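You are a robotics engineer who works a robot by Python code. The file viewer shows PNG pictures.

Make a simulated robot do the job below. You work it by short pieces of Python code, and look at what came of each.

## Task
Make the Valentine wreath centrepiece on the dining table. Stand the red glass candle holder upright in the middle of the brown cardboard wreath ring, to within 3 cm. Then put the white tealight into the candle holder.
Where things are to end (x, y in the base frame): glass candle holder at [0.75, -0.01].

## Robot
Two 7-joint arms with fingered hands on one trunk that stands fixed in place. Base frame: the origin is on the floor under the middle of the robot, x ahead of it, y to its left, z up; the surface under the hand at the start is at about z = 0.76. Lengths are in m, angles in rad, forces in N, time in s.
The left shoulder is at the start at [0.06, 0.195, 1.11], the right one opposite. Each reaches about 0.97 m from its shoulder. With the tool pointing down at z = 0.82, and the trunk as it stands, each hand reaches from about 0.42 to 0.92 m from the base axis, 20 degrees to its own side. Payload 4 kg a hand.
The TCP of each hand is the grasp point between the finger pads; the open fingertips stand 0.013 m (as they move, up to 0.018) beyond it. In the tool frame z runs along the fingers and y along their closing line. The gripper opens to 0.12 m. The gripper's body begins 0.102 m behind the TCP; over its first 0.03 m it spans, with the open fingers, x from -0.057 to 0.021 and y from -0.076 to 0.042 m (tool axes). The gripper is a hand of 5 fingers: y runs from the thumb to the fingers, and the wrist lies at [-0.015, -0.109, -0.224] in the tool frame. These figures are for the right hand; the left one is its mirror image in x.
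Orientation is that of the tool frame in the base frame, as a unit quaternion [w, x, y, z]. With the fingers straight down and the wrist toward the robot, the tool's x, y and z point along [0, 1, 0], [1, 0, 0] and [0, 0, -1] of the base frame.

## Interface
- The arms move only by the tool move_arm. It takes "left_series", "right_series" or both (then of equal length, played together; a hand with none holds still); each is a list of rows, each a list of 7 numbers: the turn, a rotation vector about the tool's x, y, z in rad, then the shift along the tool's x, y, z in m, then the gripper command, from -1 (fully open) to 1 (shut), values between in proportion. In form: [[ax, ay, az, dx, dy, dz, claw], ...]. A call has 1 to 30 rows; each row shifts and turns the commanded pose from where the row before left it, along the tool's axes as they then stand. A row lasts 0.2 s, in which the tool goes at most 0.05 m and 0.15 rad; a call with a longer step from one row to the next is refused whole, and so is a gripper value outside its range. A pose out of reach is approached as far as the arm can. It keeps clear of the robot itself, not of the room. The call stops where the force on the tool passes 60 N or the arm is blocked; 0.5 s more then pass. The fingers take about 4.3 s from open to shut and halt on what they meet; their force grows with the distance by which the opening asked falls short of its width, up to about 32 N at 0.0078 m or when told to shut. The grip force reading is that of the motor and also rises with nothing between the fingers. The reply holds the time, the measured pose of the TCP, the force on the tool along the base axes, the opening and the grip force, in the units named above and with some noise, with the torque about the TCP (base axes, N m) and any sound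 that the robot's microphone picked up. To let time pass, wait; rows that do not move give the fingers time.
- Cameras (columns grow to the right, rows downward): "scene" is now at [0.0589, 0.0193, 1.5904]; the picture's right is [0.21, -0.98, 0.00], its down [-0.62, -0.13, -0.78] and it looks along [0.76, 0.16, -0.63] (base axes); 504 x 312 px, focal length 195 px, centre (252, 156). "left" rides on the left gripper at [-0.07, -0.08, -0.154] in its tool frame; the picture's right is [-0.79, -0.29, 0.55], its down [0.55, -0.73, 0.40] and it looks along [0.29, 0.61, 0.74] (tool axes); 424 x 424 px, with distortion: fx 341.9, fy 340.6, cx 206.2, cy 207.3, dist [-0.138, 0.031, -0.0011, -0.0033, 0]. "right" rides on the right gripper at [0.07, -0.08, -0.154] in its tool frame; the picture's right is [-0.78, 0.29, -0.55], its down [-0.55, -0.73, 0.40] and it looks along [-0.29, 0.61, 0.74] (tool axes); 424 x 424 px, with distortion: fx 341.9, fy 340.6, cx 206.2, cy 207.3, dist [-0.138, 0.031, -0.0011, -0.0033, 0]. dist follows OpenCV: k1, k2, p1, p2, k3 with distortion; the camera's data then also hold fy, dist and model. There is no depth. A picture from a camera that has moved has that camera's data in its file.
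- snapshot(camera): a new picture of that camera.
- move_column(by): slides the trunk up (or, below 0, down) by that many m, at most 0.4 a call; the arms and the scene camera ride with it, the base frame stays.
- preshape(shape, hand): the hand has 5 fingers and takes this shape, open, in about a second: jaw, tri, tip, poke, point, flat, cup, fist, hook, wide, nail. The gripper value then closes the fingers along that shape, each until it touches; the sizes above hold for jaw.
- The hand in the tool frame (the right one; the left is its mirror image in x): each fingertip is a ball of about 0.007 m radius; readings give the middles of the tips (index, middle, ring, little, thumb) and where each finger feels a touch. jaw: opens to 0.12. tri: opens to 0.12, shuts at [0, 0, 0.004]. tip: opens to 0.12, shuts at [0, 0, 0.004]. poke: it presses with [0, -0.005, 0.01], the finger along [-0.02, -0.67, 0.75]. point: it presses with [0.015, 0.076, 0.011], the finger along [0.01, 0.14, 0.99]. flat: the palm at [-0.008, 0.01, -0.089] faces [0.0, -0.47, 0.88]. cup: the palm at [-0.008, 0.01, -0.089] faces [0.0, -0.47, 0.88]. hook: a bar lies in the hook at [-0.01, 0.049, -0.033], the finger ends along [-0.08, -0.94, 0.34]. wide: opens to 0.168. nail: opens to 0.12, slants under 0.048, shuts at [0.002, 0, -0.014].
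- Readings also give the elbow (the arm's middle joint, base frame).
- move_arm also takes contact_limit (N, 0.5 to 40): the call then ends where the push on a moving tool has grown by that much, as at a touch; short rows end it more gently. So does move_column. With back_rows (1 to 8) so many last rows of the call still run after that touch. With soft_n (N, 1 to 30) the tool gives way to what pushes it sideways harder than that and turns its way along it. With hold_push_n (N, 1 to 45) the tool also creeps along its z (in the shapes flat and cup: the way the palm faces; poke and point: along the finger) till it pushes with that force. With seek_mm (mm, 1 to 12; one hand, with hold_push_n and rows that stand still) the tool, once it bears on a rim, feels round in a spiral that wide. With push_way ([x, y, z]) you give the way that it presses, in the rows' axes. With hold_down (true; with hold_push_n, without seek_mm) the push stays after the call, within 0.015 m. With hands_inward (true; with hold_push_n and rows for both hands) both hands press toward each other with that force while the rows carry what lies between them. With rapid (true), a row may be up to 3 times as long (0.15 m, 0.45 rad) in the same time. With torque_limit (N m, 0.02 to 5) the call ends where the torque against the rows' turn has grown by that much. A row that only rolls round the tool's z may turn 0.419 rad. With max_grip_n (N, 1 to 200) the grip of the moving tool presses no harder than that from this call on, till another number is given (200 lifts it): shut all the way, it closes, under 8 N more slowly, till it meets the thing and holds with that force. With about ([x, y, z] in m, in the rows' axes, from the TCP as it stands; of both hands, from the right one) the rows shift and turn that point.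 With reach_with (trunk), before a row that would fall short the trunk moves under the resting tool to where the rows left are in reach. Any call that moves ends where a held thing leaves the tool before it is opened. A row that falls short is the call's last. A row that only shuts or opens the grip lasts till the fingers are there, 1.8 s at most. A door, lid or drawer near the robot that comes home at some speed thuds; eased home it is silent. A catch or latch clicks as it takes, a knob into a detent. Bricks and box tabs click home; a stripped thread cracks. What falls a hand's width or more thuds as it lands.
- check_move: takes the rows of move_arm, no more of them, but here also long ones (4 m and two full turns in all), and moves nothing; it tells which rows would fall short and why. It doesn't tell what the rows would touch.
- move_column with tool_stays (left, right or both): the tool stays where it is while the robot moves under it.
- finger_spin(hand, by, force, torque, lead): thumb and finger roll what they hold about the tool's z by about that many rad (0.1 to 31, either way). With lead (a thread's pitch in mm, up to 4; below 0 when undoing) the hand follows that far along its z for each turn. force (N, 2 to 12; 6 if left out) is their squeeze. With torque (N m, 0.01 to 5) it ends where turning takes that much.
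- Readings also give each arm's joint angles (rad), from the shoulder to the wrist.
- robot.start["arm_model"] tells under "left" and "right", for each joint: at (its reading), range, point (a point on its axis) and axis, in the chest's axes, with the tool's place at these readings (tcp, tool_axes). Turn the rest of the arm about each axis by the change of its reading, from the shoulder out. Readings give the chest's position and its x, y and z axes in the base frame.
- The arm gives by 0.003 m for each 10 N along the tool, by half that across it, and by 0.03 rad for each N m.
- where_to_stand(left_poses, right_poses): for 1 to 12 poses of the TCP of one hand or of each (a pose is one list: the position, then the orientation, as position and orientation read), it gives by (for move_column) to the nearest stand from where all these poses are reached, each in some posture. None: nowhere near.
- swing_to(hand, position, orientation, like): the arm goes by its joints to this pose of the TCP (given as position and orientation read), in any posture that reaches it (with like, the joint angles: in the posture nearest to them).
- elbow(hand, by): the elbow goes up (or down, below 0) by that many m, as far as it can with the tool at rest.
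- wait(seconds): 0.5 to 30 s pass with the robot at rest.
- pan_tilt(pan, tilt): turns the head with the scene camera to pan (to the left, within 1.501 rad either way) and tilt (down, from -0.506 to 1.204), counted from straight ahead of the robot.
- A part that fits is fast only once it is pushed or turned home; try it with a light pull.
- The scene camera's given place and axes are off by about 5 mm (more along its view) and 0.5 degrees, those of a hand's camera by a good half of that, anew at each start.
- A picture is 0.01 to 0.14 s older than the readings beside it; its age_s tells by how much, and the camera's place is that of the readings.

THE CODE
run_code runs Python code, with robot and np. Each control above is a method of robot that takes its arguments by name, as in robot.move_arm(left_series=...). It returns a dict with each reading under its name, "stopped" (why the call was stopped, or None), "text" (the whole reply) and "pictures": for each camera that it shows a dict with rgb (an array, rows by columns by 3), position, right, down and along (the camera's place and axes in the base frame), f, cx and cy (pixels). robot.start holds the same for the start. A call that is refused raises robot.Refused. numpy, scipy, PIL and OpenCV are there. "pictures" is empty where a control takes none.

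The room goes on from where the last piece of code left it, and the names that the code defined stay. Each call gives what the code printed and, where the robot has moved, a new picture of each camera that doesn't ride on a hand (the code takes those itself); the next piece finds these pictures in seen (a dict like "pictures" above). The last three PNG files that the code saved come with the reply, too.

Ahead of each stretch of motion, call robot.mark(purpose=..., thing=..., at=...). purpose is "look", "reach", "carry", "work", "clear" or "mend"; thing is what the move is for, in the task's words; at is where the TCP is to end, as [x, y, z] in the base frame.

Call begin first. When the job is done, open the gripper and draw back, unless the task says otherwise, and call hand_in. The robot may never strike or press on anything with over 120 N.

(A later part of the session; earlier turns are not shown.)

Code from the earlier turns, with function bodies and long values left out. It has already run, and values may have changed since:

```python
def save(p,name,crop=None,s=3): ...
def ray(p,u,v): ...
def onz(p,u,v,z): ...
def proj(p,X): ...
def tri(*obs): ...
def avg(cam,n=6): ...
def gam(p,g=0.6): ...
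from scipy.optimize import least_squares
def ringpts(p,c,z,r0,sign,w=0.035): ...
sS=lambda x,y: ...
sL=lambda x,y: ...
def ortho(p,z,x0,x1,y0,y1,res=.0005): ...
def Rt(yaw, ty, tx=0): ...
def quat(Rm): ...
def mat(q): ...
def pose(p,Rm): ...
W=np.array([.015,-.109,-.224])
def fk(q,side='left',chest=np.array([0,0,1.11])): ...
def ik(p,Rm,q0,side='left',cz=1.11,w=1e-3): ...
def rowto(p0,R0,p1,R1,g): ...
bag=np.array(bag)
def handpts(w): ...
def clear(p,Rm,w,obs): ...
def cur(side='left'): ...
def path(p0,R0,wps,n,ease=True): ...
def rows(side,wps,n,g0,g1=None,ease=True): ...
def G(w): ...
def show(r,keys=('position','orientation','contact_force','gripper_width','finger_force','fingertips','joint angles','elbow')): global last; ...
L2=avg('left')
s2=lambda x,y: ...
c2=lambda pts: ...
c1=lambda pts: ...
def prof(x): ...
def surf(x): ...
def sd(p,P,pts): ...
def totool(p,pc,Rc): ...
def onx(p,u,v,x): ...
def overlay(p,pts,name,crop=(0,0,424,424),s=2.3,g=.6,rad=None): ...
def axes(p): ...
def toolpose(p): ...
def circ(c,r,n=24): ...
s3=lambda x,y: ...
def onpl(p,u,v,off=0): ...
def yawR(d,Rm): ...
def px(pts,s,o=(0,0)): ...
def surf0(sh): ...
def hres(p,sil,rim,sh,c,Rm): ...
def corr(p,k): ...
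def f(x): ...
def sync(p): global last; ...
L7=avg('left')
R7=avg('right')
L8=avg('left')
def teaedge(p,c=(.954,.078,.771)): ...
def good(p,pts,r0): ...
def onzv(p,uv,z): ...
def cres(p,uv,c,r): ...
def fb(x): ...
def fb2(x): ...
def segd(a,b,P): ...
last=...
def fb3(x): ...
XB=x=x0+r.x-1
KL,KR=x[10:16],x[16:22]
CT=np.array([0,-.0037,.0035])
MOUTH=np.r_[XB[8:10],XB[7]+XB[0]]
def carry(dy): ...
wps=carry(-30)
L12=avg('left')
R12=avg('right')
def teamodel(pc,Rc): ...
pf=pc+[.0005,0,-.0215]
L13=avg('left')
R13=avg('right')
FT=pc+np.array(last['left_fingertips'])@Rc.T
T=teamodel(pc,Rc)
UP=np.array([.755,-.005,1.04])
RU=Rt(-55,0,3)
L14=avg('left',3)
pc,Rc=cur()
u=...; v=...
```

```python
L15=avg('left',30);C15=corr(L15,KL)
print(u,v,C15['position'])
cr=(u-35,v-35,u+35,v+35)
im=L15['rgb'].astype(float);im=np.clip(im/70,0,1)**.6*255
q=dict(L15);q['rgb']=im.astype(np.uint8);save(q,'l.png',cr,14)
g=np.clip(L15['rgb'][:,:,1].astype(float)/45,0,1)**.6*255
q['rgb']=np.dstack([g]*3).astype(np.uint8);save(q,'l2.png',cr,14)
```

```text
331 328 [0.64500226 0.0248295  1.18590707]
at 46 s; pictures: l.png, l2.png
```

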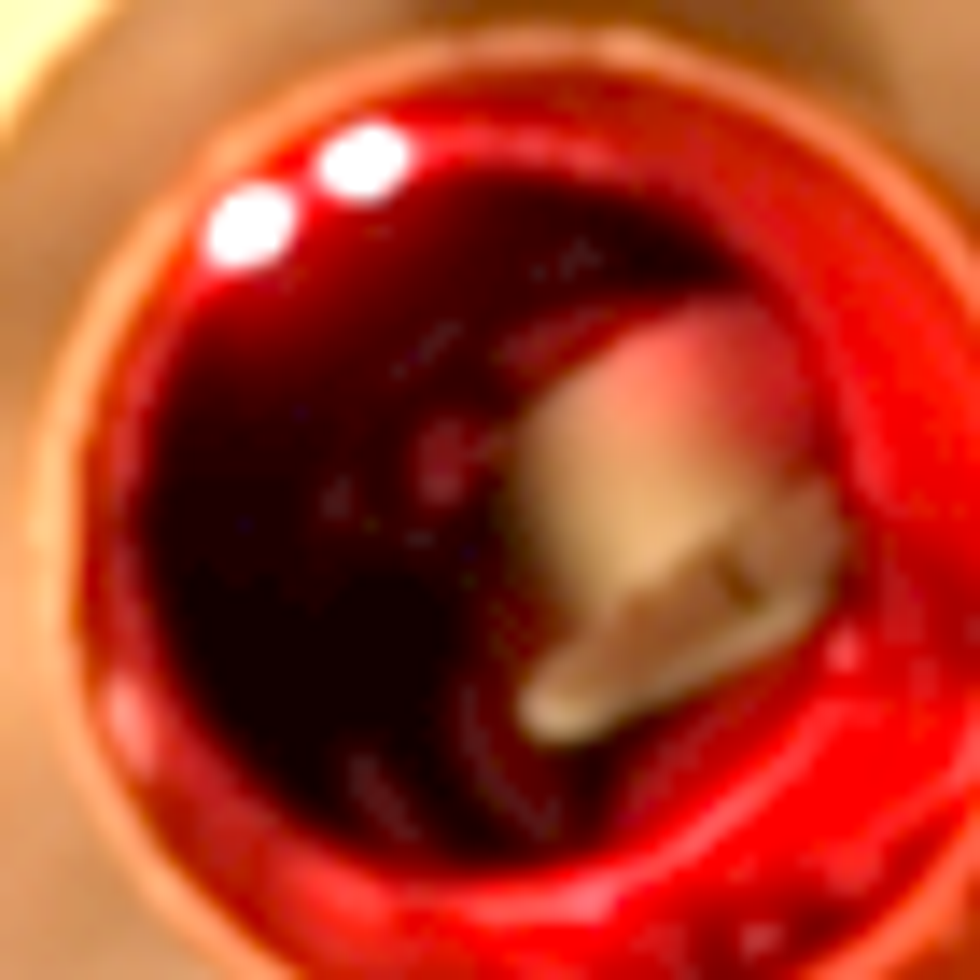

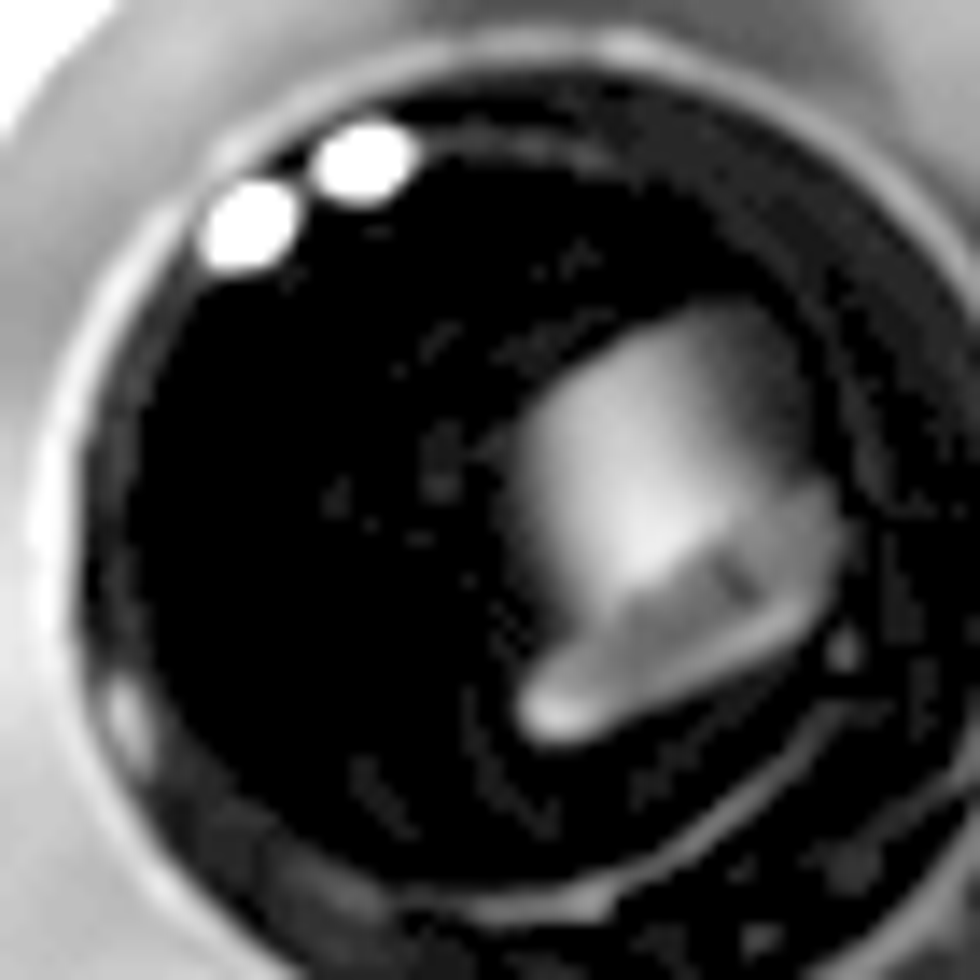

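```python
o=(u-35,v-35)
face=px([(518,715),(530,680),(575,645),(630,595),(700,545),(770,500),(820,480),(560,748),(610,733),(700,690),(790,640),(828,605)],14,o)
base=px([(530,410),(570,375),(640,328),(710,298)],14,o)
wick=px([(722,565),(755,606)],14,o)
rim15=px([(250,226),(363,162),(530,145),(690,200),(810,320),(875,490),(845,650),(740,810),(590,900),(480,910),(350,890),(130,720),(112,500),(150,350)],14,o)
rr=least_squares(lambda y:cres(C15,rim15,np.r_[y[:2],MOUTH[2]],y[2]),[.747,-.015,.027]);print('mouth',rr.x.round(4));M15=rr.x[:2]
def teacyl(c,az,el):
    n=np.array([np.cos(az)*np.cos(el),np.sin(az)*np.cos(el),np.sin(el)]);e1=np.array([-np.sin(az),np.cos(az),0]);e2=np.cross(n,e1)
    a=np.linspace(0,2*np.pi,48,endpoint=False);ring=.019*(np.outer(np.cos(a),e1)+np.outer(np.sin(a),e2))
    return c+n*.0078+ring,c-n*.0078+ring,np.array([c+n*.0058,c+n*.0118])
for zc in (.782,.79,.80):
    def ft(y):
        A,B,Wk=teacyl(np.r_[y[:2],zc],y[2],y[3])
        return np.r_[sd(C15,A,face),sd(C15,np.r_[A,B],base),(proj(C15,Wk)-wick).ravel()]
    y0=np.array([.747,-.01,np.radians(120),0])
    r=least_squares(lambda d:ft(y0+d-1),np.ones(4),diff_step=1e-5);y=y0+r.x-1
    print(zc,y[:2].round(4),(y[:2]-M15).round(4),np.degrees(y[2:]).round(1),np.sqrt(np.mean(r.fun**2)).round(2))
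    if zc==.782: Y=y;overlay(C15,np.concatenate(teacyl(np.r_[y[:2],zc],y[2],y[3])),'l.png',cr,14,g=.4)
```

```text
mouth [ 0.749  -0.0141  0.027 ]
0.782 [ 0.7503 -0.0234] [ 0.0013 -0.0093] [129.5 -29.6] 0.77
0.79 [ 0.7481 -0.0227] [-0.0009 -0.0086] [129.3 -28.9] 0.7
0.8 [ 0.7455 -0.0217] [-0.0035 -0.0076] [129.2 -28.2] 0.62
at 46 s; pictures: l.png
```

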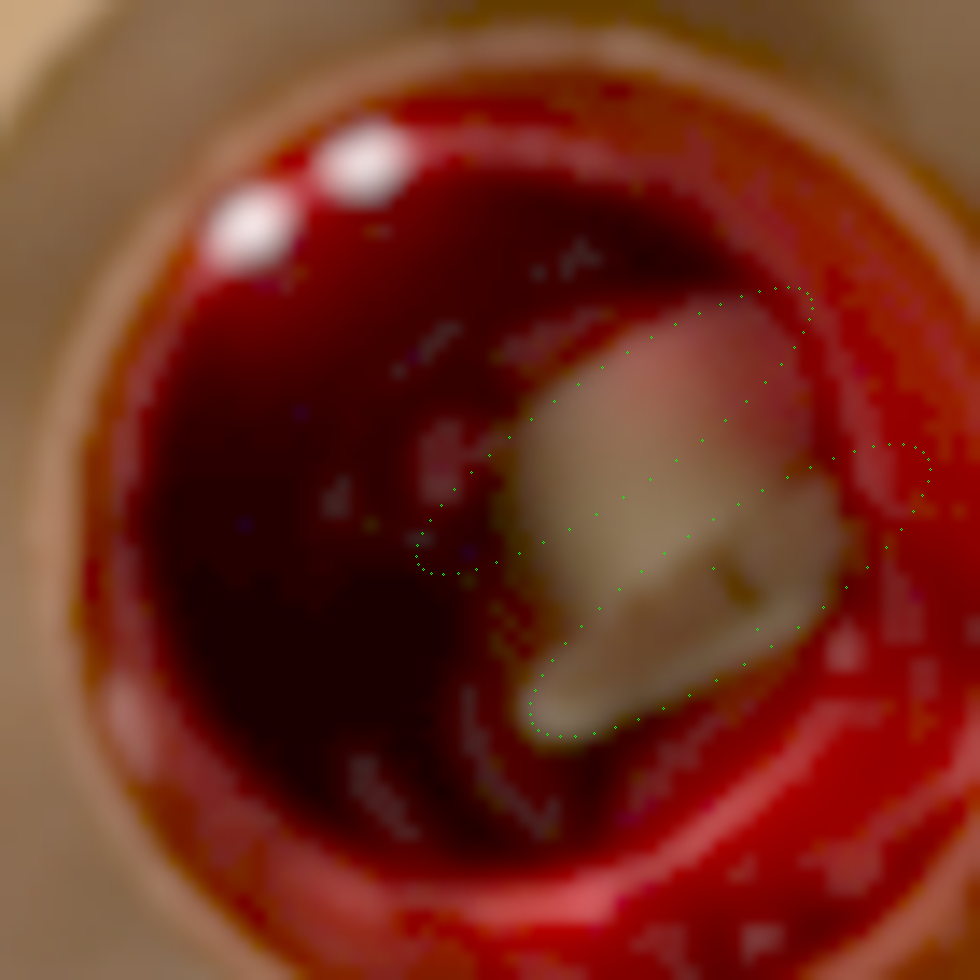

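```python
for zc in (.782,.79,.80,.81):
    def ft(y):
        A,B,Wk=teacyl(np.r_[y[:2],zc],y[2],y[3]);n=(Wk[1]-Wk[0])/.006;d=C15['position']-Wk[0];d/=np.linalg.norm(d)
        return np.r_[sd(C15,A,face),sd(C15,np.r_[A,B],base),(proj(C15,Wk)-wick).ravel(),min(0,n@d-.1)*100]
    y0=np.array([.747,-.02,np.radians(130),.1])
    r=least_squares(lambda d:ft(y0+d-1),np.ones(4),diff_step=1e-5);y=y0+r.x-1
    print(zc,y[:2].round(4),(y[:2]-M15).round(4),np.degrees(y[2:]).round(1),np.sqrt(np.mean(r.fun**2)).round(2))
    if zc==.79: Y=y;overlay(C15,np.concatenate(teacyl(np.r_[y[:2],zc],y[2],y[3])),'l.png',cr,14,g=.4)
def boost(p,m=90):
    q=dict(p);q['rgb']=(np.clip(p['rgb']/m,0,1)**.6*255).astype(np.uint8);return q
overlay(boost(corr(L2,KL)),np.r_[circ([*XB[5:7],.765],.022,40),circ([*XB[5:7],.8394],.027,40)],'l2.png',(325,310,405,390),12,g=1)
R15=avg('right',20)
overlay(boost(corr(R15,KR)),teacyl(np.r_[Y[:2],.79],Y[2],Y[3])[0],'r.png',(55,10,125,80),12,g=1)
```

```text
0.782 [ 0.7499 -0.0231] [ 0.0009 -0.009 ] [132.8   1.3] 0.68
0.79 [ 0.7477 -0.0223] [-0.0012 -0.0082] [132.5   0.8] 0.65
0.8 [ 0.7451 -0.0213] [-0.0039 -0.0072] [1.322e+02 1.000e-01] 0.65
0.81 [ 0.7424 -0.0203] [-0.0065 -0.0062] [131.8  -0.5] 0.7
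at 46 s; pictures: l.png, l2.png, r.png
```

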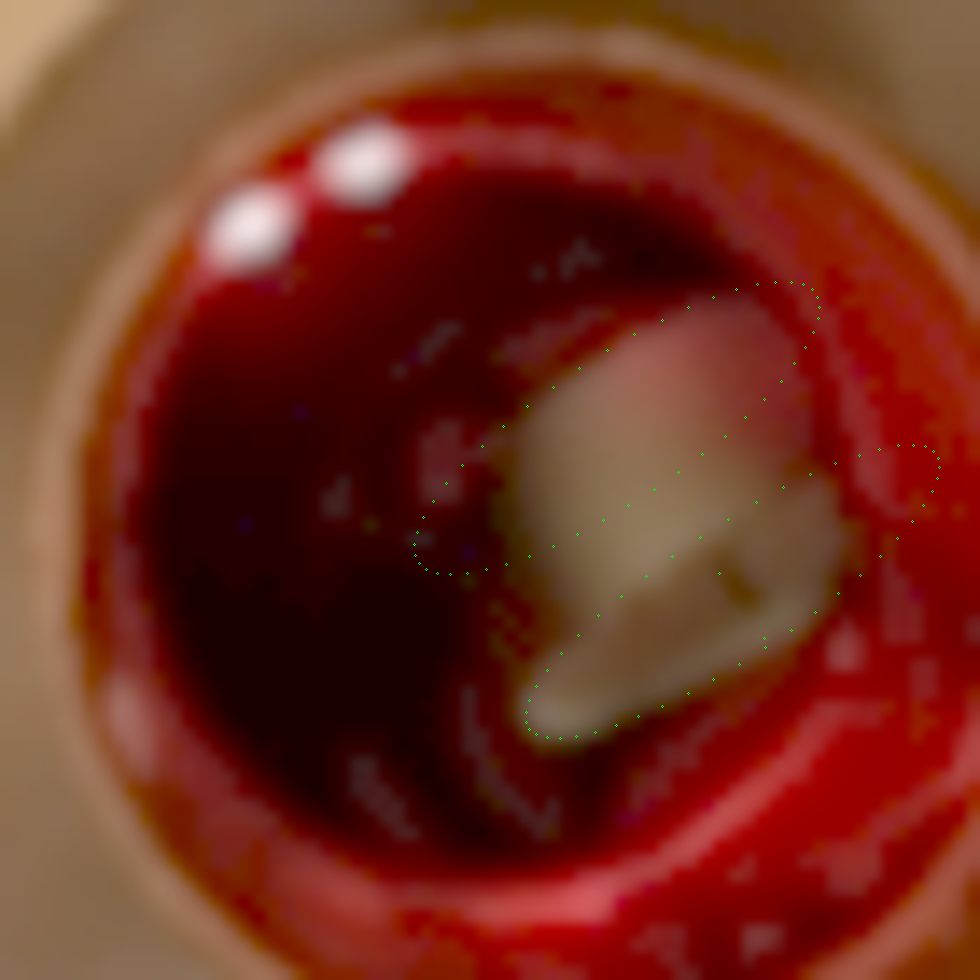

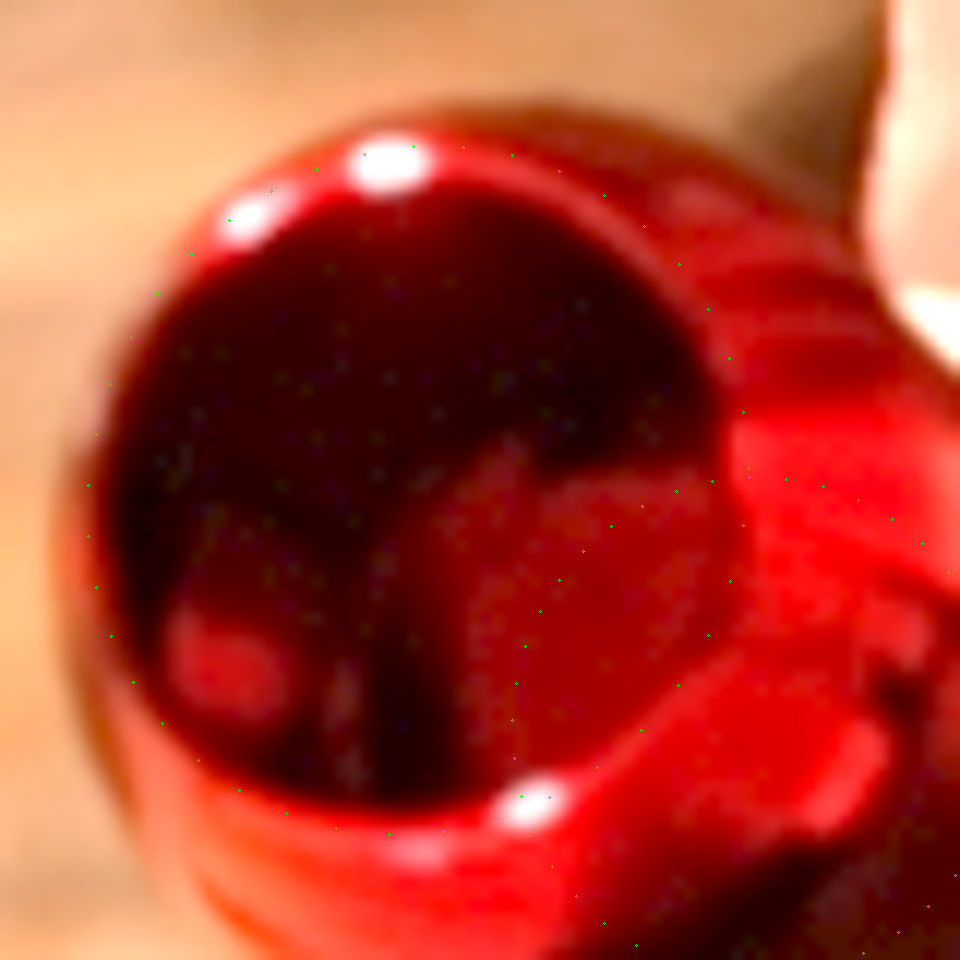

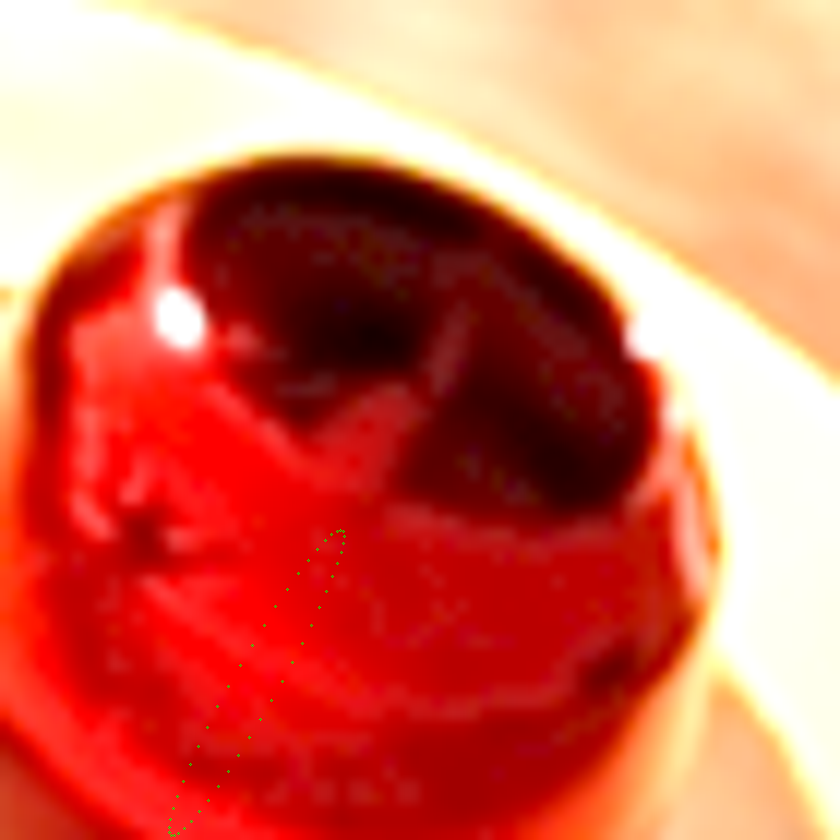

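```python
import time,shutil,os
print(shutil.which('gcc'), shutil.which('cc'), os.cpu_count())
# outer profile of the holder from the close side picture
C14=corr(L14,KL)
sil14=px([(207,160),(240,122),(290,90),(350,65),(420,45),(500,50),(560,65),(610,105),(650,165),(674,240),(670,310),(645,370),(590,425),(520,465),(450,478),(380,480),(320,467)],3,(150,190))
pr=[]
for uv in sil14:
    d=ray(C14,*uv);o_=C14['position'];t=((MOUTH[:2]-o_[:2])@d[:2])/(d[:2]@d[:2]);X=o_+t*d;pr.append((X[2].round(4),np.linalg.norm(X[:2]-MOUTH[:2]).round(4)))
print(np.array(pr).tolist())
overlay(C14,surf0(XB[:5])[::1]+[*XB[8:10],XB[7]],'l.png',(190,180,400,380),4.5)
# thumb outline, seen by the right camera while it held the holder
save(gam(R7,.7),'r.png',(0,0,170,110),6)
```

```text
None None 2
[[0.843, 0.0241], [0.8359, 0.0302], [0.8254, 0.035], [0.8126, 0.0383], [0.7971, 0.0405], [0.7781, 0.0376], [0.7629, 0.0329], [0.7502, 0.0228], [0.7416, 0.0084], [0.7403, 0.0086], [0.7481, 0.0226], [0.7606, 0.0329], [0.7786, 0.0399], [0.7966, 0.0431], [0.811, 0.0418], [0.824, 0.0389], [0.8339, 0.0341]]
at 46 s; pictures: l.png, r.png
```

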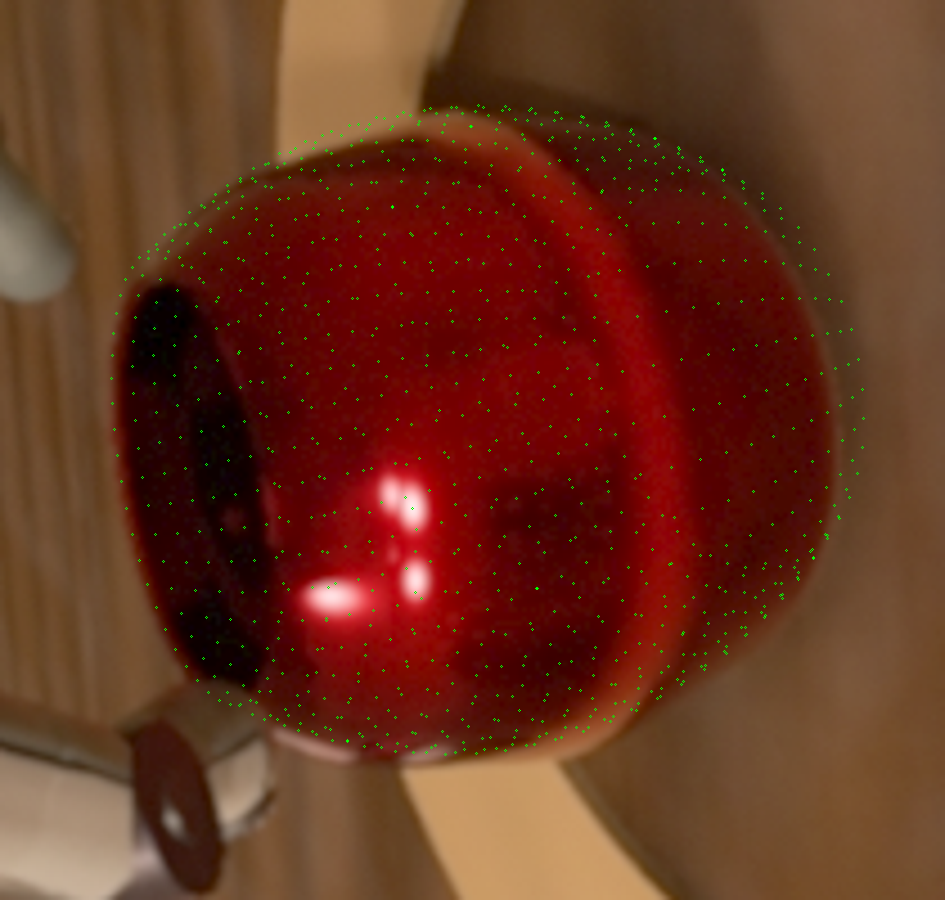

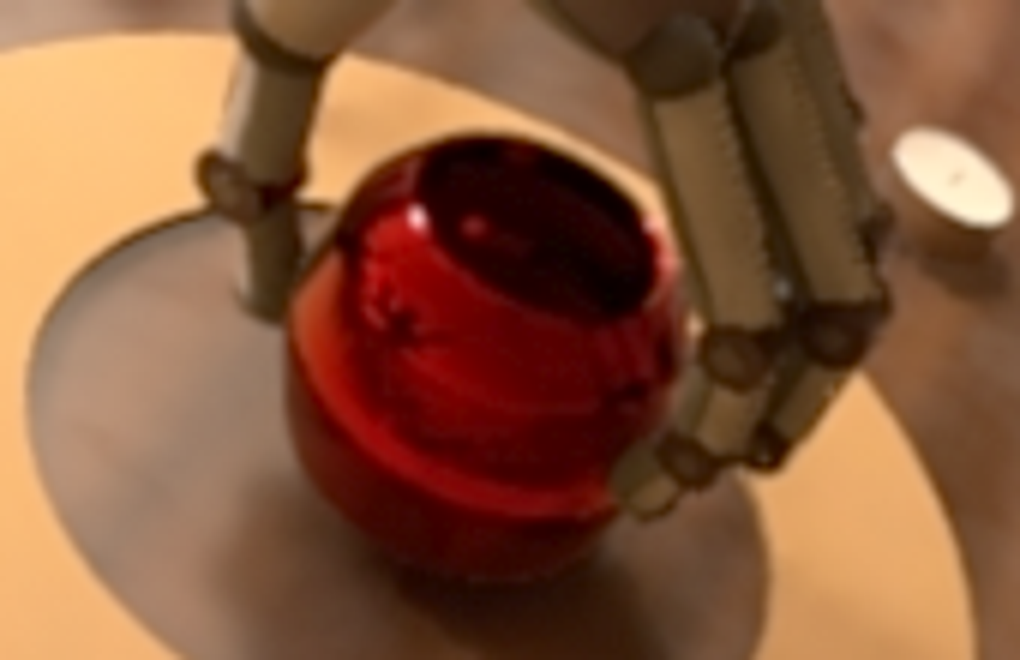

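```python
src='''
import numpy as np
F=np.float32
def cross(a,b): return np.stack([a[1]*b[2]-a[2]*b[1],a[2]*b[0]-a[0]*b[2],a[0]*b[1]-a[1]*b[0]])
def envs(N,rng):
    u=lambda a,b:rng.uniform(a,b,N).astype(F)
    zf=u(.003,.010)
    x=np.stack([-.0072+(zf-.003)*.25+u(-.001,.001),.0054+(zf-.003)*.125+u(-.001,.001),zf+.019]).astype(F)
    n=np.stack([zf*0+1,zf*0,zf*0])
    return dict(zf=zf,x=x,n=n,mu=np.exp(u(np.log(.25),np.log(1.))),muf=u(.7,1.2),rm=u(.037,.039),rf=u(.022,.029),err=(rng.normal(0,.0011,(3,N))).astype(F))
def sim(WP,D,E,seg=.4,rt=.0075,trace=False):
    # WP (K,3,N) tip path, z above table; D (3,N) unit vector from tip up the finger
    WP=WP.astype(F);D=D.astype(F);K,_,N=WP.shape;dt=.0015;k=5e4;c=70.;Ii=1/1.25e-4;r=.019;h=.0078
    x=E['x'].copy();n=E['n'].copy();v=x*0;w=x*0;zf=E['zf'];rm=E['rm'];cw=((rm-E['rf'])/(.043-zf)**2).astype(F)
    M=20;ang=(np.arange(M)+.5)*2*np.pi/M;ca=np.cos(ang).astype(F)[:,None,None];sa=np.sin(ang).astype(F)[:,None,None]
    S=np.zeros((3,8,N),F);mu=np.concatenate([np.tile(E['mu'],(6,1)),np.tile(E['muf'],(2,1))]);fmax=np.zeros(N,F)
    hs=np.array([h,-h],F)[None,:,None];ns=int(seg/dt);tr=[];ss=np.array([.006,.011,.016,.021,.027],F)[None,:,None];ar=np.arange(N)
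    def cyl(P):
        d=P-x[:,None];a=(d*n[:,None]).sum(0);rad=d-a*n[:,None];rl=np.sqrt((rad*rad).sum(0))+1e-9
        q=np.clip(a,-h+.001,h-.001)*n[:,None]+rad*np.minimum(1,(r-.001)/rl);g=q-d;gl=np.sqrt((g*g).sum(0))+1e-9;g=g/gl
        return q-g*.001,g,rt+.001-gl
    for it in range(ns*(K-1)+int(.3/dt)):
        i=min(it//ns,K-2);s=min((it-i*ns)/ns,1.);tip=WP[i]+(WP[i+1]-WP[i])*(3*s*s-2*s**3)+E['err'];vf=(WP[i+1]-WP[i])*(6*s*(1-s)/seg)
        hl=np.sqrt(n[0]**2+n[1]**2)+1e-9;e1=np.stack([-n[1]/hl,n[0]/hl,hl*0]);e2=cross(n,e1)
        cc=hs*n[:,None]
        Rr=np.empty((3,8,N),F);Nn=np.zeros((3,8,N),F);pen=np.empty((8,N),F)
        Rr[:,:2]=cc-(r*np.minimum(1,hl*25)*e2)[:,None];Nn[2,:2]=1;pen[:2]=zf-x[2]-Rr[2,:2]
        C=cc+x[:,None];P=[C[j]+(r*e2[j])*ca+(r*e1[j])*sa for j in range(3)]
        d=np.sqrt(P[0]**2+P[1]**2)+cw*(P[2]-.043)**2
        for hh in (0,1):
            dd=d[hh*10:hh*10+10];wt=np.exp((dd-dd.max(0))*F(3500));a=(wt*ang[hh*10:hh*10+10,None,None].astype(F)).sum(0)/wt.sum(0)
            Rr[:,2+2*hh:4+2*hh]=cc+r*(e2[:,None]*np.cos(a)+e1[:,None]*np.sin(a))
        Pw=Rr[:,2:6]+x[:,None];rl=np.sqrt(Pw[0]**2+Pw[1]**2)+1e-9;gz=2*cw*(Pw[2]-.043);gl=1/np.sqrt(1+gz*gz)
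        pen[2:6]=(rl+cw*(Pw[2]-.043)**2-rm)*gl;Nn[0,2:6]=-Pw[0]/rl*gl;Nn[1,2:6]=-Pw[1]/rl*gl;Nn[2,2:6]=-gz*gl
        q,g,p=cyl(np.concatenate([tip[:,None],tip[:,None]+D[:,None]*ss],1));j=p[1:].argmax(0)+1
        Rr[:,6]=q[:,0];Nn[:,6]=g[:,0];pen[6]=p[0];Rr[:,7]=q[:,j,ar];Nn[:,7]=g[:,j,ar];pen[7]=p[j,ar]
        V=v[:,None]+cross(w[:,None],Rr);V[:,6:]-=vf[:,None];vn=(V*Nn).sum(0);Vt=V-vn*Nn
        fn=np.maximum(0,k*pen-c*vn)*(pen>0)
        S+=Vt*dt;S-=(S*Nn).sum(0)*Nn
        lim=mu*fn;S*=np.minimum(1,lim/(.6*k*np.sqrt((S*S).sum(0))+1e-9))
        ft=-.6*k*S-.4*c*Vt;ft*=np.minimum(1,lim/(np.sqrt((ft*ft).sum(0))+1e-9))
        f=ft+fn*Nn;fmax=np.maximum(fmax,(fn[6]+fn[7])*.014)
        v+=f.sum(1)*dt;v[2]-=9.81*dt;w+=cross(Rr,f).sum(1)*(Ii*dt)
        wl=np.sqrt((w*w).sum(0))+1e-9;w*=np.maximum(0,1-8*dt/wl)*(1-1.5*dt)
        x+=v*dt;n=n+cross(w,n)*dt;n/=np.sqrt((n*n).sum(0))
        if trace and it%(ns//4)==0: tr.append((tip.copy(),x.copy(),n.copy()))
    return np.degrees(np.arccos(np.clip(n[2],-1,1))),fmax,x,n,tr
'''
open('bowl.py','w').write(src);B={};exec(src,B)
rng=np.random.default_rng(0)
def test(paths,N=60,**kw):
    E0=B['envs'](N,np.random.default_rng(1));E={k:np.concatenate([v]*len(paths),-1) for k,v in E0.items()}
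    WP=np.concatenate([np.repeat(np.array(p,float)[:,:,None]/1000,N,2) for p in paths],2);D=np.zeros((3,WP.shape[2]));D[2]=1
    t,f,x,n,_=B['sim'](WP,D,E,**kw)
    for i,p in enumerate(paths):
        s=slice(i*N,i*N+N);print(p[1:-1],'tilt',np.percentile(t[s],[10,30,50,70,90]).round(),'F',np.percentile(f[s],[50,90]).round(1))
t0=time.time()
P=[]
for e in (-8,5,18):
    for z in (28,38):
        for e2 in (-15,0,15):
            P.append([[14,e,60],[14,e,z],[-2,e,z],[-10,e2,z],[-10,e2,60]])
test(P,40);print(time.time()-t0)
```

```text
[[14, -8, 28], [-2, -8, 28], [-10, -15, 28]] tilt [90. 90. 90. 90. 90.] F [0.2 0.2]
[[14, -8, 28], [-2, -8, 28], [-10, 0, 28]] tilt [50. 55. 59. 90. 90.] F [0.7 1.4]
[[14, -8, 28], [-2, -8, 28], [-10, 15, 28]] tilt [ 0.  1. 26. 33. 39.] F [6.8 7.9]
[[14, -8, 38], [-2, -8, 38], [-10, -15, 38]] tilt [90. 90. 90. 90. 90.] F [0.1 0.1]
[[14, -8, 38], [-2, -8, 38], [-10, 0, 38]] tilt [54. 56. 58. 60. 90.] F [0.1 0.2]
[[14, -8, 38], [-2, -8, 38], [-10, 15, 38]] tilt [ 0.  2. 25. 35. 39.] F [3.3 4.2]
[[14, 5, 28], [-2, 5, 28], [-10, -15, 28]] tilt [ 0. 12. 31. 51. 90.] F [1.2 2. ]
[[14, 5, 28], [-2, 5, 28], [-10, 0, 28]] tilt [51. 55. 57. 62. 90.] F [2.2 3.3]
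[[14, 5, 28], [-2, 5, 28], [-10, 15, 28]] tilt [ 0.  1. 30. 40. 47.] F [4.2 5.3]
[[14, 5, 38], [-2, 5, 38], [-10, -15, 38]] tilt [51. 53. 54. 55. 90.] F [0.1 0.2]
[[14, 5, 38], [-2, 5, 38], [-10, 0, 38]] tilt [52. 53. 54. 55. 57.] F [0.2 0.6]
[[14, 5, 38], [-2, 5, 38], [-10, 15, 38]] tilt [ 0.  2. 30. 38. 48.] F [1.3 2.2]
[[14, 18, 28], [-2, 18, 28], [-10, -15, 28]] tilt [ 0.  1.  5. 24. 29.] F [6.4 7.7]
[[14, 18, 28], [-2, 18, 28], [-10, 0, 28]] tilt [33. 37. 53. 90. 90.] F [1.4 2.5]
[[14, 18, 28], [-2, 18, 28], [-10, 15, 28]] tilt [ 1. 90. 90. 90. 90.] F [0.2 0.9]
[[14, 18, 38], [-2, 18, 38], [-10, -15, 38]] tilt [ 0.  1. 19. 28. 32.] F [2.3 3.4]
[[14, 18, 38], [-2, 18, 38], [-10, 0, 38]] tilt [36. 40. 42. 44. 47.] F [0.3 0.4]
[[14, 18, 38], [-2, 18, 38], [-10, 15, 38]] tilt [90. 90. 90. 90. 90.] F [0.1 0.1]
1.155973196029663
at 46 s; pictures: none, as the robot has not moved
```

```python
def decode(X,zmin,rmouth,dmax):
    N=len(X);d=X[:,:2]/50;d=d*np.minimum(1,dmax/(np.linalg.norm(d,axis=1,keepdims=True)+1e-9))
    P=X[:,2:].reshape(N,-1,3).copy();P[:,:,2]=np.clip(P[:,:,2],zmin,60)
    P=np.concatenate([P[:,:1],P,P[:,-1:]],1);P[:,0,2]=60;P[:,-1,2]=62
    for it in range(3):
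        lim=38-12*((P[:,:,2]-43)/38)**2-11;P[:,:,:2]*=np.minimum(1,lim/(np.linalg.norm(P[:,:,:2],axis=2)+1e-9))[...,None]
        sh=d[:,None]*(79-P[:,:,2:]);m=P[:,:,:2]+sh;m*=np.minimum(1,rmouth/(np.linalg.norm(m,axis=2,keepdims=True)+1e-9));P[:,:,:2]=m-sh
    D=np.c_[d,np.ones(N)];D/=np.linalg.norm(D,axis=1,keepdims=True)
    return P,D
def evalp(P,D,n,seed,envf=None,**kw):
    E0=(envf or B['envs'])(n,np.random.default_rng(seed));E={k:np.concatenate([v]*len(P),-1) for k,v in E0.items()}
    t,f,x,nn,_=B['sim'](np.repeat(P.transpose(1,2,0),n,2)/1000,np.repeat(D.T,n,1),E,**kw)
    return t.reshape(-1,n),f.reshape(-1,n),E0
def cem(m,iters=10,pop=110,n=12,sd0=5,zmin=31,rmouth=13,dmax=.4,envf=None):
    m=np.array(m,float);s=np.ones_like(m)*sd0
    for it in range(iters):
        X=m+s*rng.normal(size=(pop,len(m)));X[0]=m;P,D=decode(X,zmin,rmouth,dmax)
        t,f,_=evalp(P,D,n,int(rng.integers(1e6)),envf)
        J=(t+15*(t>12)+150*(t>100)+8*np.maximum(0,f-1.)).mean(1);el=np.argsort(J)[:12]
        Z=np.c_[D[:,:2]/D[:,2:]*50,P[:,1:-1].reshape(pop,-1)]
        m=Z[el].mean(0);s=np.maximum(.6*s+.4*Z[el].std(0),1.)
    P,D=decode(m[None],zmin,rmouth,dmax);t,f,E=evalp(P,D,300,7,envf)
    print(P[0].round(1).tolist(),D[0].round(2),'flat',(t<12).mean().round(2),'tilt',np.percentile(t,[50,75,90,98]).round(),'F',np.percentile(f,[50,90]).round(1))
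    return m
t0=time.time()
m1=cem([0,0,14,18,36,-2,18,36,-10,2,36,-10,-15,36])
m2=cem([0,0,14,-6,36,-2,-8,36,-10,3,36,-10,15,36])
print(time.time()-t0)
```

```text
[[3.9, -0.3, 60.0], [3.9, -0.3, 40.1], [-4.0, 1.6, 37.2], [-9.0, 1.2, 33.3], [-15.8, -15.5, 35.6], [-12.2, -12.1, 62.0]] [0.16 0.18 0.97] flat 0.71 tilt [ 1. 15. 57. 90.] F [2.1 5.4]
[[7.4, 3.5, 60.0], [7.4, 3.5, 38.6], [-0.6, -1.5, 35.0], [-8.2, 2.9, 37.6], [-8.4, 18.8, 36.8], [-6.8, 15.2, 62.0]] [ 0.08 -0.19  0.98] flat 0.71 tilt [ 1. 15. 32. 54.] F [1.6 2.6]
39.131115198135376
at 46 s; pictures: none, as the robot has not moved
```

```python
t0=time.time()
cands=[];meta=[]
for z in (31,35,39):
  for rad in (10,14,18):
    for cx_,cy_ in ((0,0),(-4,0),(-4,4),(-4,-4),(0,4),(0,-4)):
      for sg in (1,-1):
        a=sg*np.radians(np.linspace(0,360,9));p=np.c_[cx_+rad*np.cos(a),cy_+rad*np.sin(a),a*0+z];p[0,0]=max(p[0,0],12)
        cands.append(np.r_[[[p[0,0],p[0,1],60]],p,[[p[-1,0],p[-1,1],60]]]);meta.append((z,rad,cx_,cy_,sg))
P=np.array(cands);D=np.tile([0,0,1.],(len(P),1));t,f,_=evalp(P,D,24,3)
J=(t+15*(t>12)+150*(t>100)+8*np.maximum(0,f-1.)).mean(1)
for i in np.argsort(J)[:8]: print(meta[i],J[i].round(),(t[i]<12).mean().round(2),np.percentile(t[i],[50,90,100]).round(),np.percentile(f[i],[50,90]).round(1))
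m3=cem(list(m2)+[3,15,33],iters=12,sd0=3,zmin=30)
print(time.time()-t0)
```

```text
(39, 18, -4, 4, -1) 34.0 0.62 [ 0. 43. 90.] [1.4 5.5]
(35, 18, -4, 4, 1) 40.0 0.46 [22. 45. 48.] [1.8 5.6]
(39, 18, 0, -4, 1) 43.0 0.5 [12. 45. 90.] [2.7 4.1]
(39, 18, -4, 0, 1) 44.0 0.42 [28. 42. 49.] [2.5 5.1]
(39, 18, 0, 4, 1) 45.0 0.29 [34. 43. 50.] [1.  2.9]
(39, 18, -4, 4, 1) 46.0 0.33 [35. 46. 90.] [1.5 3.6]
(39, 14, -4, -4, 1) 47.0 0.33 [37. 54. 90.] [1.7 2.5]
(39, 18, -4, -4, 1) 48.0 0.62 [ 3. 37. 90.] [4.6 6.2]
[[6.1, 4.8, 60.0], [6.1, 4.8, 49.0], [-4.9, 2.1, 38.7], [-9.8, 3.8, 37.0], [-9.1, 22.9, 37.5], [2.9, 16.6, 32.8], [2.9, 16.6, 62.0]] [ 0.14 -0.28  0.95] flat 0.78 tilt [ 0.  7. 41. 60.] F [1.6 2.7]
45.28082084655762
at 46 s; pictures: none, as the robot has not moved
```

```python
t0=time.time()
m4=cem([0,0,12,16,38,-4,14,38,-12,2,37,-12,-13,35,0,-15,32],iters=12,sd0=3,zmin=30)
m5=cem([5,0,12,5,39,-6,3,38,-14,-12,38,-22,-4,38,-12,12,35],iters=12,sd0=3,zmin=30)
print(time.time()-t0)
```

```text
[[8.1, 13.4, 60.0], [10.2, 16.4, 30.7], [-9.3, 10.2, 41.0], [-5.9, 2.5, 41.7], [-3.3, -3.1, 35.3], [0.6, -3.2, 34.3], [0.6, -3.2, 62.0]] [-0.01 -0.16  0.99] flat 0.63 tilt [ 0. 30. 40. 50.] F [0.1 1.3]
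[[7.1, 7.5, 60.0], [7.1, 7.5, 47.2], [-5.9, 1.1, 37.1], [-8.7, -1.9, 39.3], [-12.2, -1.1, 39.1], [-11.9, 18.6, 37.6], [-9.2, 14.5, 62.0]] [ 0.13 -0.2   0.97] flat 0.79 tilt [ 1.  6. 35. 52.] F [1.6 2.7]
60.19301962852478
at 46 s; pictures: none, as the robot has not moved
```

```python
t0=time.time()
LTc=totool(corr(L8,KL),*toolpose(L8))
for n_,uv,x_ in (('tip',(582,922),0),('IP disc',(550,870),-.01),('MCP',(375,800),0),('meta',(250,660),0)):
    print(n_,onx(LTc,*(np.array(uv)/2.3-.5),x_).round(4))
p7,r7=toolpose(L7)
for n_,a,b in (('IP disc',(538,855),(222,183)),('MCP',(362,820),(283,35))):
    X,e=tri((corr(L7,KL),*px([a],2.3)[0]),(corr(R7,KR),*px([b],6)[0]));print(n_,((X-p7)@r7).round(4),e)
m4b=cem(m4,iters=14,pop=130,n=16,sd0=2.5,zmin=30)
print(time.time()-t0)
```

```text
tip [ 0.     -0.0622  0.004 ]
IP disc [-0.01   -0.0557 -0.022 ]
MCP [ 0.     -0.0412 -0.0518]
meta [ 0.     -0.0217 -0.0741]
IP disc [-0.0095 -0.0529 -0.0236] [array([-0.1,  0. ]), array([0., 0.])]
MCP [-0.001  -0.0453 -0.0565] [array([1.6, 0.2]), array([ 0.4, -0.3])]
[[9.1, 13.4, 60.0], [11.9, 16.4, 30.3], [-10.1, 10.8, 42.3], [-6.1, 4.4, 44.0], [-3.2, -1.8, 35.7], [-2.4, -0.6, 34.4], [-2.4, -0.6, 62.0]] [-0.02 -0.19  0.98] flat 0.74 tilt [ 0. 13. 38. 46.] F [0.1 0.2]
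56.41944646835327
at 46 s; pictures: none, as the robot has not moved
```

```python
t0=time.time()
m3b=cem(m3,iters=14,pop=130,n=16,sd0=2.5,zmin=30)
print(time.time()-t0)
```

```text
[[8.0, 8.1, 60.0], [8.0, 8.1, 49.7], [-2.8, 5.2, 40.2], [-8.5, 4.4, 38.8], [-12.1, 23.1, 37.1], [2.0, 16.9, 31.6], [2.0, 16.9, 62.0]] [ 0.1  -0.35  0.93] flat 0.85 tilt [ 0.  2. 34. 51.] F [1.5 2.6]
44.44112586975098
at 46 s; pictures: none, as the robot has not moved
```

```python
t0=time.time()
def envs2(N,r):
    E=B['envs'](N,r);E['err']*=1.5;return E
for nm,m in (('m4b',m4b),('m3b',m3b)):
    P,D=decode(m[None],30,13,.4)
    for kw in (dict(seg=.8),dict(seg=.6,rt=.0068),dict(seg=.6,rt=.0085)):
        t,f,E=evalp(P,D,300,11,envs2,**kw);t=t[0];f=f[0]
        print(nm,kw,'flat',(t<12).mean().round(2),np.percentile(t,[50,75,90,98,100]).round(),np.percentile(f,[50,90,100]).round(1),'mu hi',(t[E['mu']>.6]<12).mean().round(2),'zf lo/hi',(t[E['zf']<.005]<12).mean().round(2),(t[E['zf']>.008]<12).mean().round(2))
P,D=decode(m4b[None],30,13,.4);E=B['envs'](3,np.random.default_rng(5));print(E['mu'],E['zf'])
tr=B['sim'](np.repeat(P.transpose(1,2,0),3,2)/1000,np.repeat(D.T,3,1),E,trace=True)[4]
for tip,x,n in tr: print((tip[:,0]*1000).round(),*[((x[:,j]*1000).round().tolist(),int(np.degrees(np.arctan2(n[1,j],n[0,j]))),int(np.degrees(np.arccos(min(1,n[2,j]))))) for j in range(3)])
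print(time.time()-t0)
```

```text
m4b {'seg': 0.8} flat 0.15 [42. 44. 46. 52. 90.] [0.1 0.4 5.6] mu hi 0.0 zf lo/hi 0.11 0.16
m4b {'seg': 0.6, 'rt': 0.0068} flat 0.31 [36. 41. 47. 90. 91.] [0.1 0.3 8.3] mu hi 0.03 zf lo/hi 0.22 0.38
m4b {'seg': 0.6, 'rt': 0.0085} flat 0.22 [ 39.  43.  47.  51. 177.] [0.1 0.9 9.5] mu hi 0.0 zf lo/hi 0.15 0.21
m3b {'seg': 0.8} flat 0.74 [  0.  13.  48.  90. 180.] [1.5 2.8 6.1] mu hi 0.59 zf lo/hi 0.68 0.79
m3b {'seg': 0.6, 'rt': 0.0068} flat 0.65 [ 0. 34. 50. 60. 90.] [1.2 2.4 5.7] mu hi 0.5 zf lo/hi 0.57 0.76
m3b {'seg': 0.6, 'rt': 0.0085} flat 0.76 [ 0. 11. 45. 90. 90.] [1.8 3.  6.3] mu hi 0.65 zf lo/hi 0.79 0.71
[0.99885845 0.6175973  0.34604234] [0.00863502 0.00865559 0.00660728]
[10. 14. 60.] ([-6.0, 6.0, 28.0], 0, 90) ([-7.0, 5.0, 28.0], 0, 90) ([-7.0, 5.0, 26.0], 0, 90)
[10. 14. 55.] ([-6.0, 6.0, 28.0], 0, 90) ([-7.0, 5.0, 28.0], 0, 90) ([-7.0, 5.0, 26.0], 0, 90)
[11. 15. 45.] ([-6.0, 6.0, 28.0], 0, 90) ([-7.0, 5.0, 28.0], 0, 90) ([-7.0, 5.0, 26.0], 0, 90)
[12. 16. 35.] ([-6.0, 6.0, 28.0], 0, 90) ([-7.0, 5.0, 28.0], 0, 90) ([-7.0, 5.0, 26.0], 0, 90)
[13. 17. 30.] ([-6.0, 6.0, 28.0], 0, 90) ([-7.0, 5.0, 28.0], 0, 90) ([-7.0, 5.0, 26.0], 0, 90)
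[ 9. 16. 32.] ([-6.0, 6.0, 28.0], 0, 89) ([-7.0, 5.0, 28.0], 0, 89) ([-7.0, 5.0, 26.0], 1, 88)
[ 2. 14. 36.] ([-9.0, 3.0, 28.0], 28, 81) ([-9.0, 2.0, 28.0], 30, 82) ([-10.0, 2.0, 27.0], 33, 79)
[-6. 12. 40.] ([-10.0, 0.0, 29.0], 82, 72) ([-10.0, -0.0, 29.0], 85, 75) ([-12.0, -1.0, 27.0], 79, 69)
[-10.  11.  42.] ([-11.0, -3.0, 29.0], 124, 65) ([-10.0, -3.0, 29.0], 125, 68) ([-14.0, -4.0, 27.0], 119, 62)
[-9. 10. 42.] ([-6.0, -9.0, 27.0], 157, 43) ([-7.0, -5.0, 29.0], 144, 58) ([-8.0, -10.0, 24.0], 126, 34)
[-8.  8. 43.] ([6.0, -7.0, 18.0], -22, 4) ([5.0, -9.0, 22.0], 101, 18) ([6.0, -9.0, 20.0], -27, 19)
[-6.  6. 43.] ([7.0, -4.0, 16.0], 50, 0) ([3.0, -6.0, 19.0], 161, 7) ([9.0, -1.0, 16.0], 164, 6)
[-6.  5. 44.] ([7.0, -4.0, 16.0], -159, 0) ([3.0, -3.0, 17.0], 83, 2) ([6.0, 4.0, 15.0], 149, 2)
[-5.  4. 43.] ([7.0, -4.0, 16.0], 166, 0) ([2.0, -3.0, 16.0], 125, 1) ([5.0, 4.0, 14.0], 176, 0)
[-4.  2. 40.] ([7.0, -4.0, 16.0], 151, 0) ([2.0, -3.0, 16.0], 123, 1) ([5.0, 4.0, 14.0], 42, 0)
[-3. -0. 37.] ([7.0, -4.0, 16.0], 154, 0) ([2.0, -3.0, 16.0], 123, 1) ([5.0, 4.0, 14.0], -142, 0)
[-3. -1. 35.] ([7.0, -4.0, 16.0], -16, 0) ([2.0, -3.0, 16.0], 123, 1) ([5.0, 4.0, 14.0], -48, 0)
[-3. -1. 35.] ([7.0, -4.0, 16.0], -52, 0) ([2.0, -3.0, 16.0], 123, 1) ([5.0, 4.0, 14.0], -143, 0)
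[-2. -1. 35.] ([7.0, -4.0, 16.0], 154, 0) ([2.0, -3.0, 16.0], 123, 1) ([5.0, 4.0, 14.0], -142, 0)
[-2. -0. 34.] ([7.0, -4.0, 16.0], 153, 0) ([2.0, -3.0, 16.0], 123, 1) ([5.0, 4.0, 14.0], -142, 0)
[-2. -0. 34.] ([7.0, -4.0, 16.0], 41, 0) ([2.0, -3.0, 16.0], 123, 1) ([5.0, 4.0, 14.0], -142, 0)
[-2. -0. 37.] ([7.0, -4.0, 16.0], -150, 0) ([2.0, -3.0, 16.0], 123, 1) ([5.0, 4.0, 14.0], -142, 0)
[-2. -0. 46.] ([7.0, -4.0, 16.0], 151, 0) ([2.0, -3.0, 16.0], 123, 1) ([5.0, 4.0, 14.0], -142, 0)
[-2. -0. 56.] ([7.0, -4.0, 16.0], -127, 0) ([2.0, -3.0, 16.0], 123, 1) ([5.0, 4.0, 14.0], -142, 0)
[-2. -0. 62.] ([7.0, -4.0, 16.0], 151, 0) ([2.0, -3.0, 16.0], 123, 1) ([5.0, 4.0, 14.0], -142, 0)
[-2. -0. 62.] ([7.0, -4.0, 16.0], 164, 0) ([2.0, -3.0, 16.0], 123, 1) ([5.0, 4.0, 14.0], -142, 0)
[-2. -0. 62.] ([7.0, -4.0, 16.0], 151, 0) ([2.0, -3.0, 16.0], 123, 1) ([5.0, 4.0, 14.0], -142, 0)
[-2. -0. 62.] ([7.0, -4.0, 16.0], 168, 0) ([2.0, -3.0, 16.0], 123, 1) ([5.0, 4.0, 14.0], -142, 0)
11.26865029335022
at 46 s; pictures: none, as the robot has not moved
```

```python
src2=src.replace("tip=WP[i]+(WP[i+1]-WP[i])*(3*s*s-2*s**3)+E['err'];vf=(WP[i+1]-WP[i])*(6*s*(1-s)/seg)","cm=cm+(WP[i]+(WP[i+1]-WP[i])*s+E['err']-cm)*(dt/.04);vf=(cm-tip)/E['tau'];tip=tip+vf*dt")
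src2=src2.replace("    def cyl(P):","    tip=WP[0]+E['err'];cm=tip.copy();rt=E['rt']\n    def cyl(P):").replace("err=(rng.normal(0,.0011,(3,N))).astype(F))","err=np.clip(rng.normal(0,.0014,(3,N)),-.003,.003).astype(F),tau=u(.04,.16),rt=u(.0068,.0083))")
B={};exec(src2,B)
t0=time.time()
m6=cem([-1,-9,14,16,31,14,16,30,-11,11,41,-8,6,43,-3,-2,36],iters=13,pop=120,n=16,sd0=2.5,zmin=30)
print(time.time()-t0)
```

```text
[[10.3, 11.2, 60.0], [11.7, 12.4, 33.2], [10.3, 15.6, 30.1], [-12.1, 7.3, 43.9], [-10.8, 6.7, 45.3], [-2.4, 0.9, 36.8], [-2.4, 0.9, 62.0]] [-0.01 -0.15  0.99] flat 0.3 tilt [36. 40. 44. 49.] F [0.1 0.3]
43.923710346221924
at 46 s; pictures: none, as the robot has not moved
```

```python
t0=time.time()
m7=cem([5,-17,13,8,42,8,6,39,-9,4,38.5,-12,23,37,2,17,31.5],iters=13,pop=120,n=16,sd0=2.5,zmin=30)
print(time.time()-t0)
```

```text
[[8.6, 9.1, 60.0], [8.6, 9.1, 46.0], [3.7, 3.8, 43.1], [-11.5, 8.2, 34.8], [-11.0, 22.9, 37.4], [-4.1, 23.7, 34.6], [-3.3, 19.1, 62.0]] [ 0.06 -0.35  0.94] flat 0.84 tilt [ 1.  5. 21. 54.] F [1.8 2.8]
42.9207284450531
at 46 s; pictures: none, as the robot has not moved
```

```python
t0=time.time()
m8=cem([0,0,12,10,31,10,12,30,-10,10,40,-12,0,40,-6,-12,35,8,-12,32],iters=13,pop=120,n=16,sd0=3.5,zmin=30)
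print(time.time()-t0)
```

```text
[[10.7, 10.4, 60.0], [12.0, 11.4, 31.8], [10.5, 15.1, 30.6], [-11.7, 8.1, 43.0], [-5.9, 1.9, 42.1], [-0.4, -2.8, 36.7], [3.6, -3.1, 32.7], [3.6, -3.1, 62.0]] [-0.01 -0.15  0.99] flat 0.3 tilt [37. 41. 44. 52.] F [0.2 0.4]
46.46286916732788
at 46 s; pictures: none, as the robot has not moved
```

```python
az=np.radians(132.6);NB=np.array([[np.cos(az),np.sin(az),0],[-np.sin(az),np.cos(az),0],[0,0,1]])
O=np.array([.748,-.0143,.76])
Db=np.array([.06,-.34,.94])@NB;Db/=np.linalg.norm(Db)
TH=np.array([0,-.0623,.0035]);THD=np.array([0,.243,-.97])
for yaw in (-55,-65,-75):
    rr=least_squares(lambda a:Rt(yaw,*a)@THD-Db,[-10,20]);Rm=Rt(yaw,*rr.x);p=O+np.array([-.011,.008,.035])@NB-Rm@TH
    q,e=ik(p,Rm,np.array(last['left_joint angles']),cz=.9796);pts=fk(q,chest=np.array([0,0,.9796]));fe=pts[2][5]-.065*pts[3][5]
    print(yaw,rr.x.round(1),p.round(3),np.linalg.norm(p+Rm@W-[.06,.194,.98]).round(3),q.round(2),clear(p,Rm,.107,bag),segd(pts[2][3],fe,bag),(p+np.array([[-.005,.061,.005],[.028,.062,0],[.043,.063,-.015]])@Rm.T).round(3).tolist())
    if yaw==-55: RM=Rm
def tcp(nez): return O+np.array(nez)/1000@NB-RM@TH
HOV=tcp([6,-5,98])
l=rows('left',[(HOV+[.004,.004,.05],Rt(-55,-15,18)),(HOV,RM)],10,G(.108))
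c=robot.check_move(left_series=l)['text'];print(c)
if c.startswith('every'):
    robot.mark(purpose='mend',thing='white tealight',at=tcp([-4,23,35]).tolist())
    last=robot.preshape(shape='jaw',hand='left')
    show(robot.move_arm(left_series=l))
    L16=avg('left');R16=avg('right');sync(L16);pc,Rc=cur();FT=pc+np.array(last['left_fingertips'])@Rc.T;print(pc,HOV,FT[4])
    T=np.r_[FT[[4]],[FT[4]+Rc@THD*.027,FT[4]+Rc@THD*.045],circ([*O[:2],.8394],.0265,48)]
    overlay(corr(L16,KL),T,'l.png',(120,220,424,424),3.3,rad=[.007,.011,.009]);overlay(corr(R16,KR),T,'r.png',(20,0,160,110),7,rad=[.007,.011,.009])
```

```text
-55 [-19.8  21.2] [ 0.783 -0.074  0.821] 0.7 [ 0.09  1.36  0.92  0.65 -0.28  0.9  -0.82] {'index': 0.286, 'palm': 0.21, 'thumb': 0.199, 'wrist': 0.08, 'cam': 0.167} 0.186 [[0.811, -0.125, 0.84], [0.84, -0.109, 0.834], [0.854, -0.096, 0.843]]
-65 [-18.4  24.4] [ 0.774 -0.078  0.824] 0.716 [ 0.02  1.51  1.3   0.35 -0.58  1.19 -0.96] {'index': 0.288, 'palm': 0.209, 'thumb': 0.199, 'wrist': 0.073, 'cam': 0.163} 0.175 [[0.792, -0.132, 0.846], [0.823, -0.121, 0.841], [0.839, -0.11, 0.851]]
-75 [-16.4  27.3] [ 0.764 -0.08   0.827] 0.732 [ 0.01  1.69  2.28  0.39 -1.52  1.42 -0.99] {'index': 0.288, 'palm': 0.208, 'thumb': 0.199, 'wrist': 0.071, 'cam': 0.16} 0.168 [[0.773, -0.135, 0.851], [0.806, -0.129, 0.848], [0.823, -0.121, 0.857]]
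every row is in reach
left fingertips at the last pose, as now bent (base frame): [[0.811, -0.099, 0.902], [0.789, -0.018, 0.929], [0.801, -0.004, 0.932], [0.812, 0.006, 0.934], [0.75, -0.011, 0.861]]
stopped: None t 49.4 chest [0.0024, -0.0014, 0.9796]
  position [0.781, -0.0528, 0.8827]
  orientation [0.226, 0.932, 0.263, -0.107]
  contact_force [0.3, -0.1, -0.1]
  gripper_width 0.1093
  finger_force 0.1
  fingertips [[-0.0064, 0.0603, 0.0054], [0.011, 0.061, 0.005], [0.0264, 0.0624, 0.0001], [0.0427, 0.0638, -0.0146], [0.0003, -0.0628, 0.0035]]
  joint angles [0.103, 1.223, 0.881, 0.723, -0.222, 0.927, -0.764]
  elbow [0.4025, 0.2334, 1.0718]
  left joints allow a turn about the tool's z of [0.175, -1.92]
[ 0.77950484 -0.0518443   0.88213898] [ 0.78121023 -0.05240474  0.88364862] [ 0.74575844 -0.00552312  0.85622164]
at 49 s; pictures: scene, l.png, r.png
```

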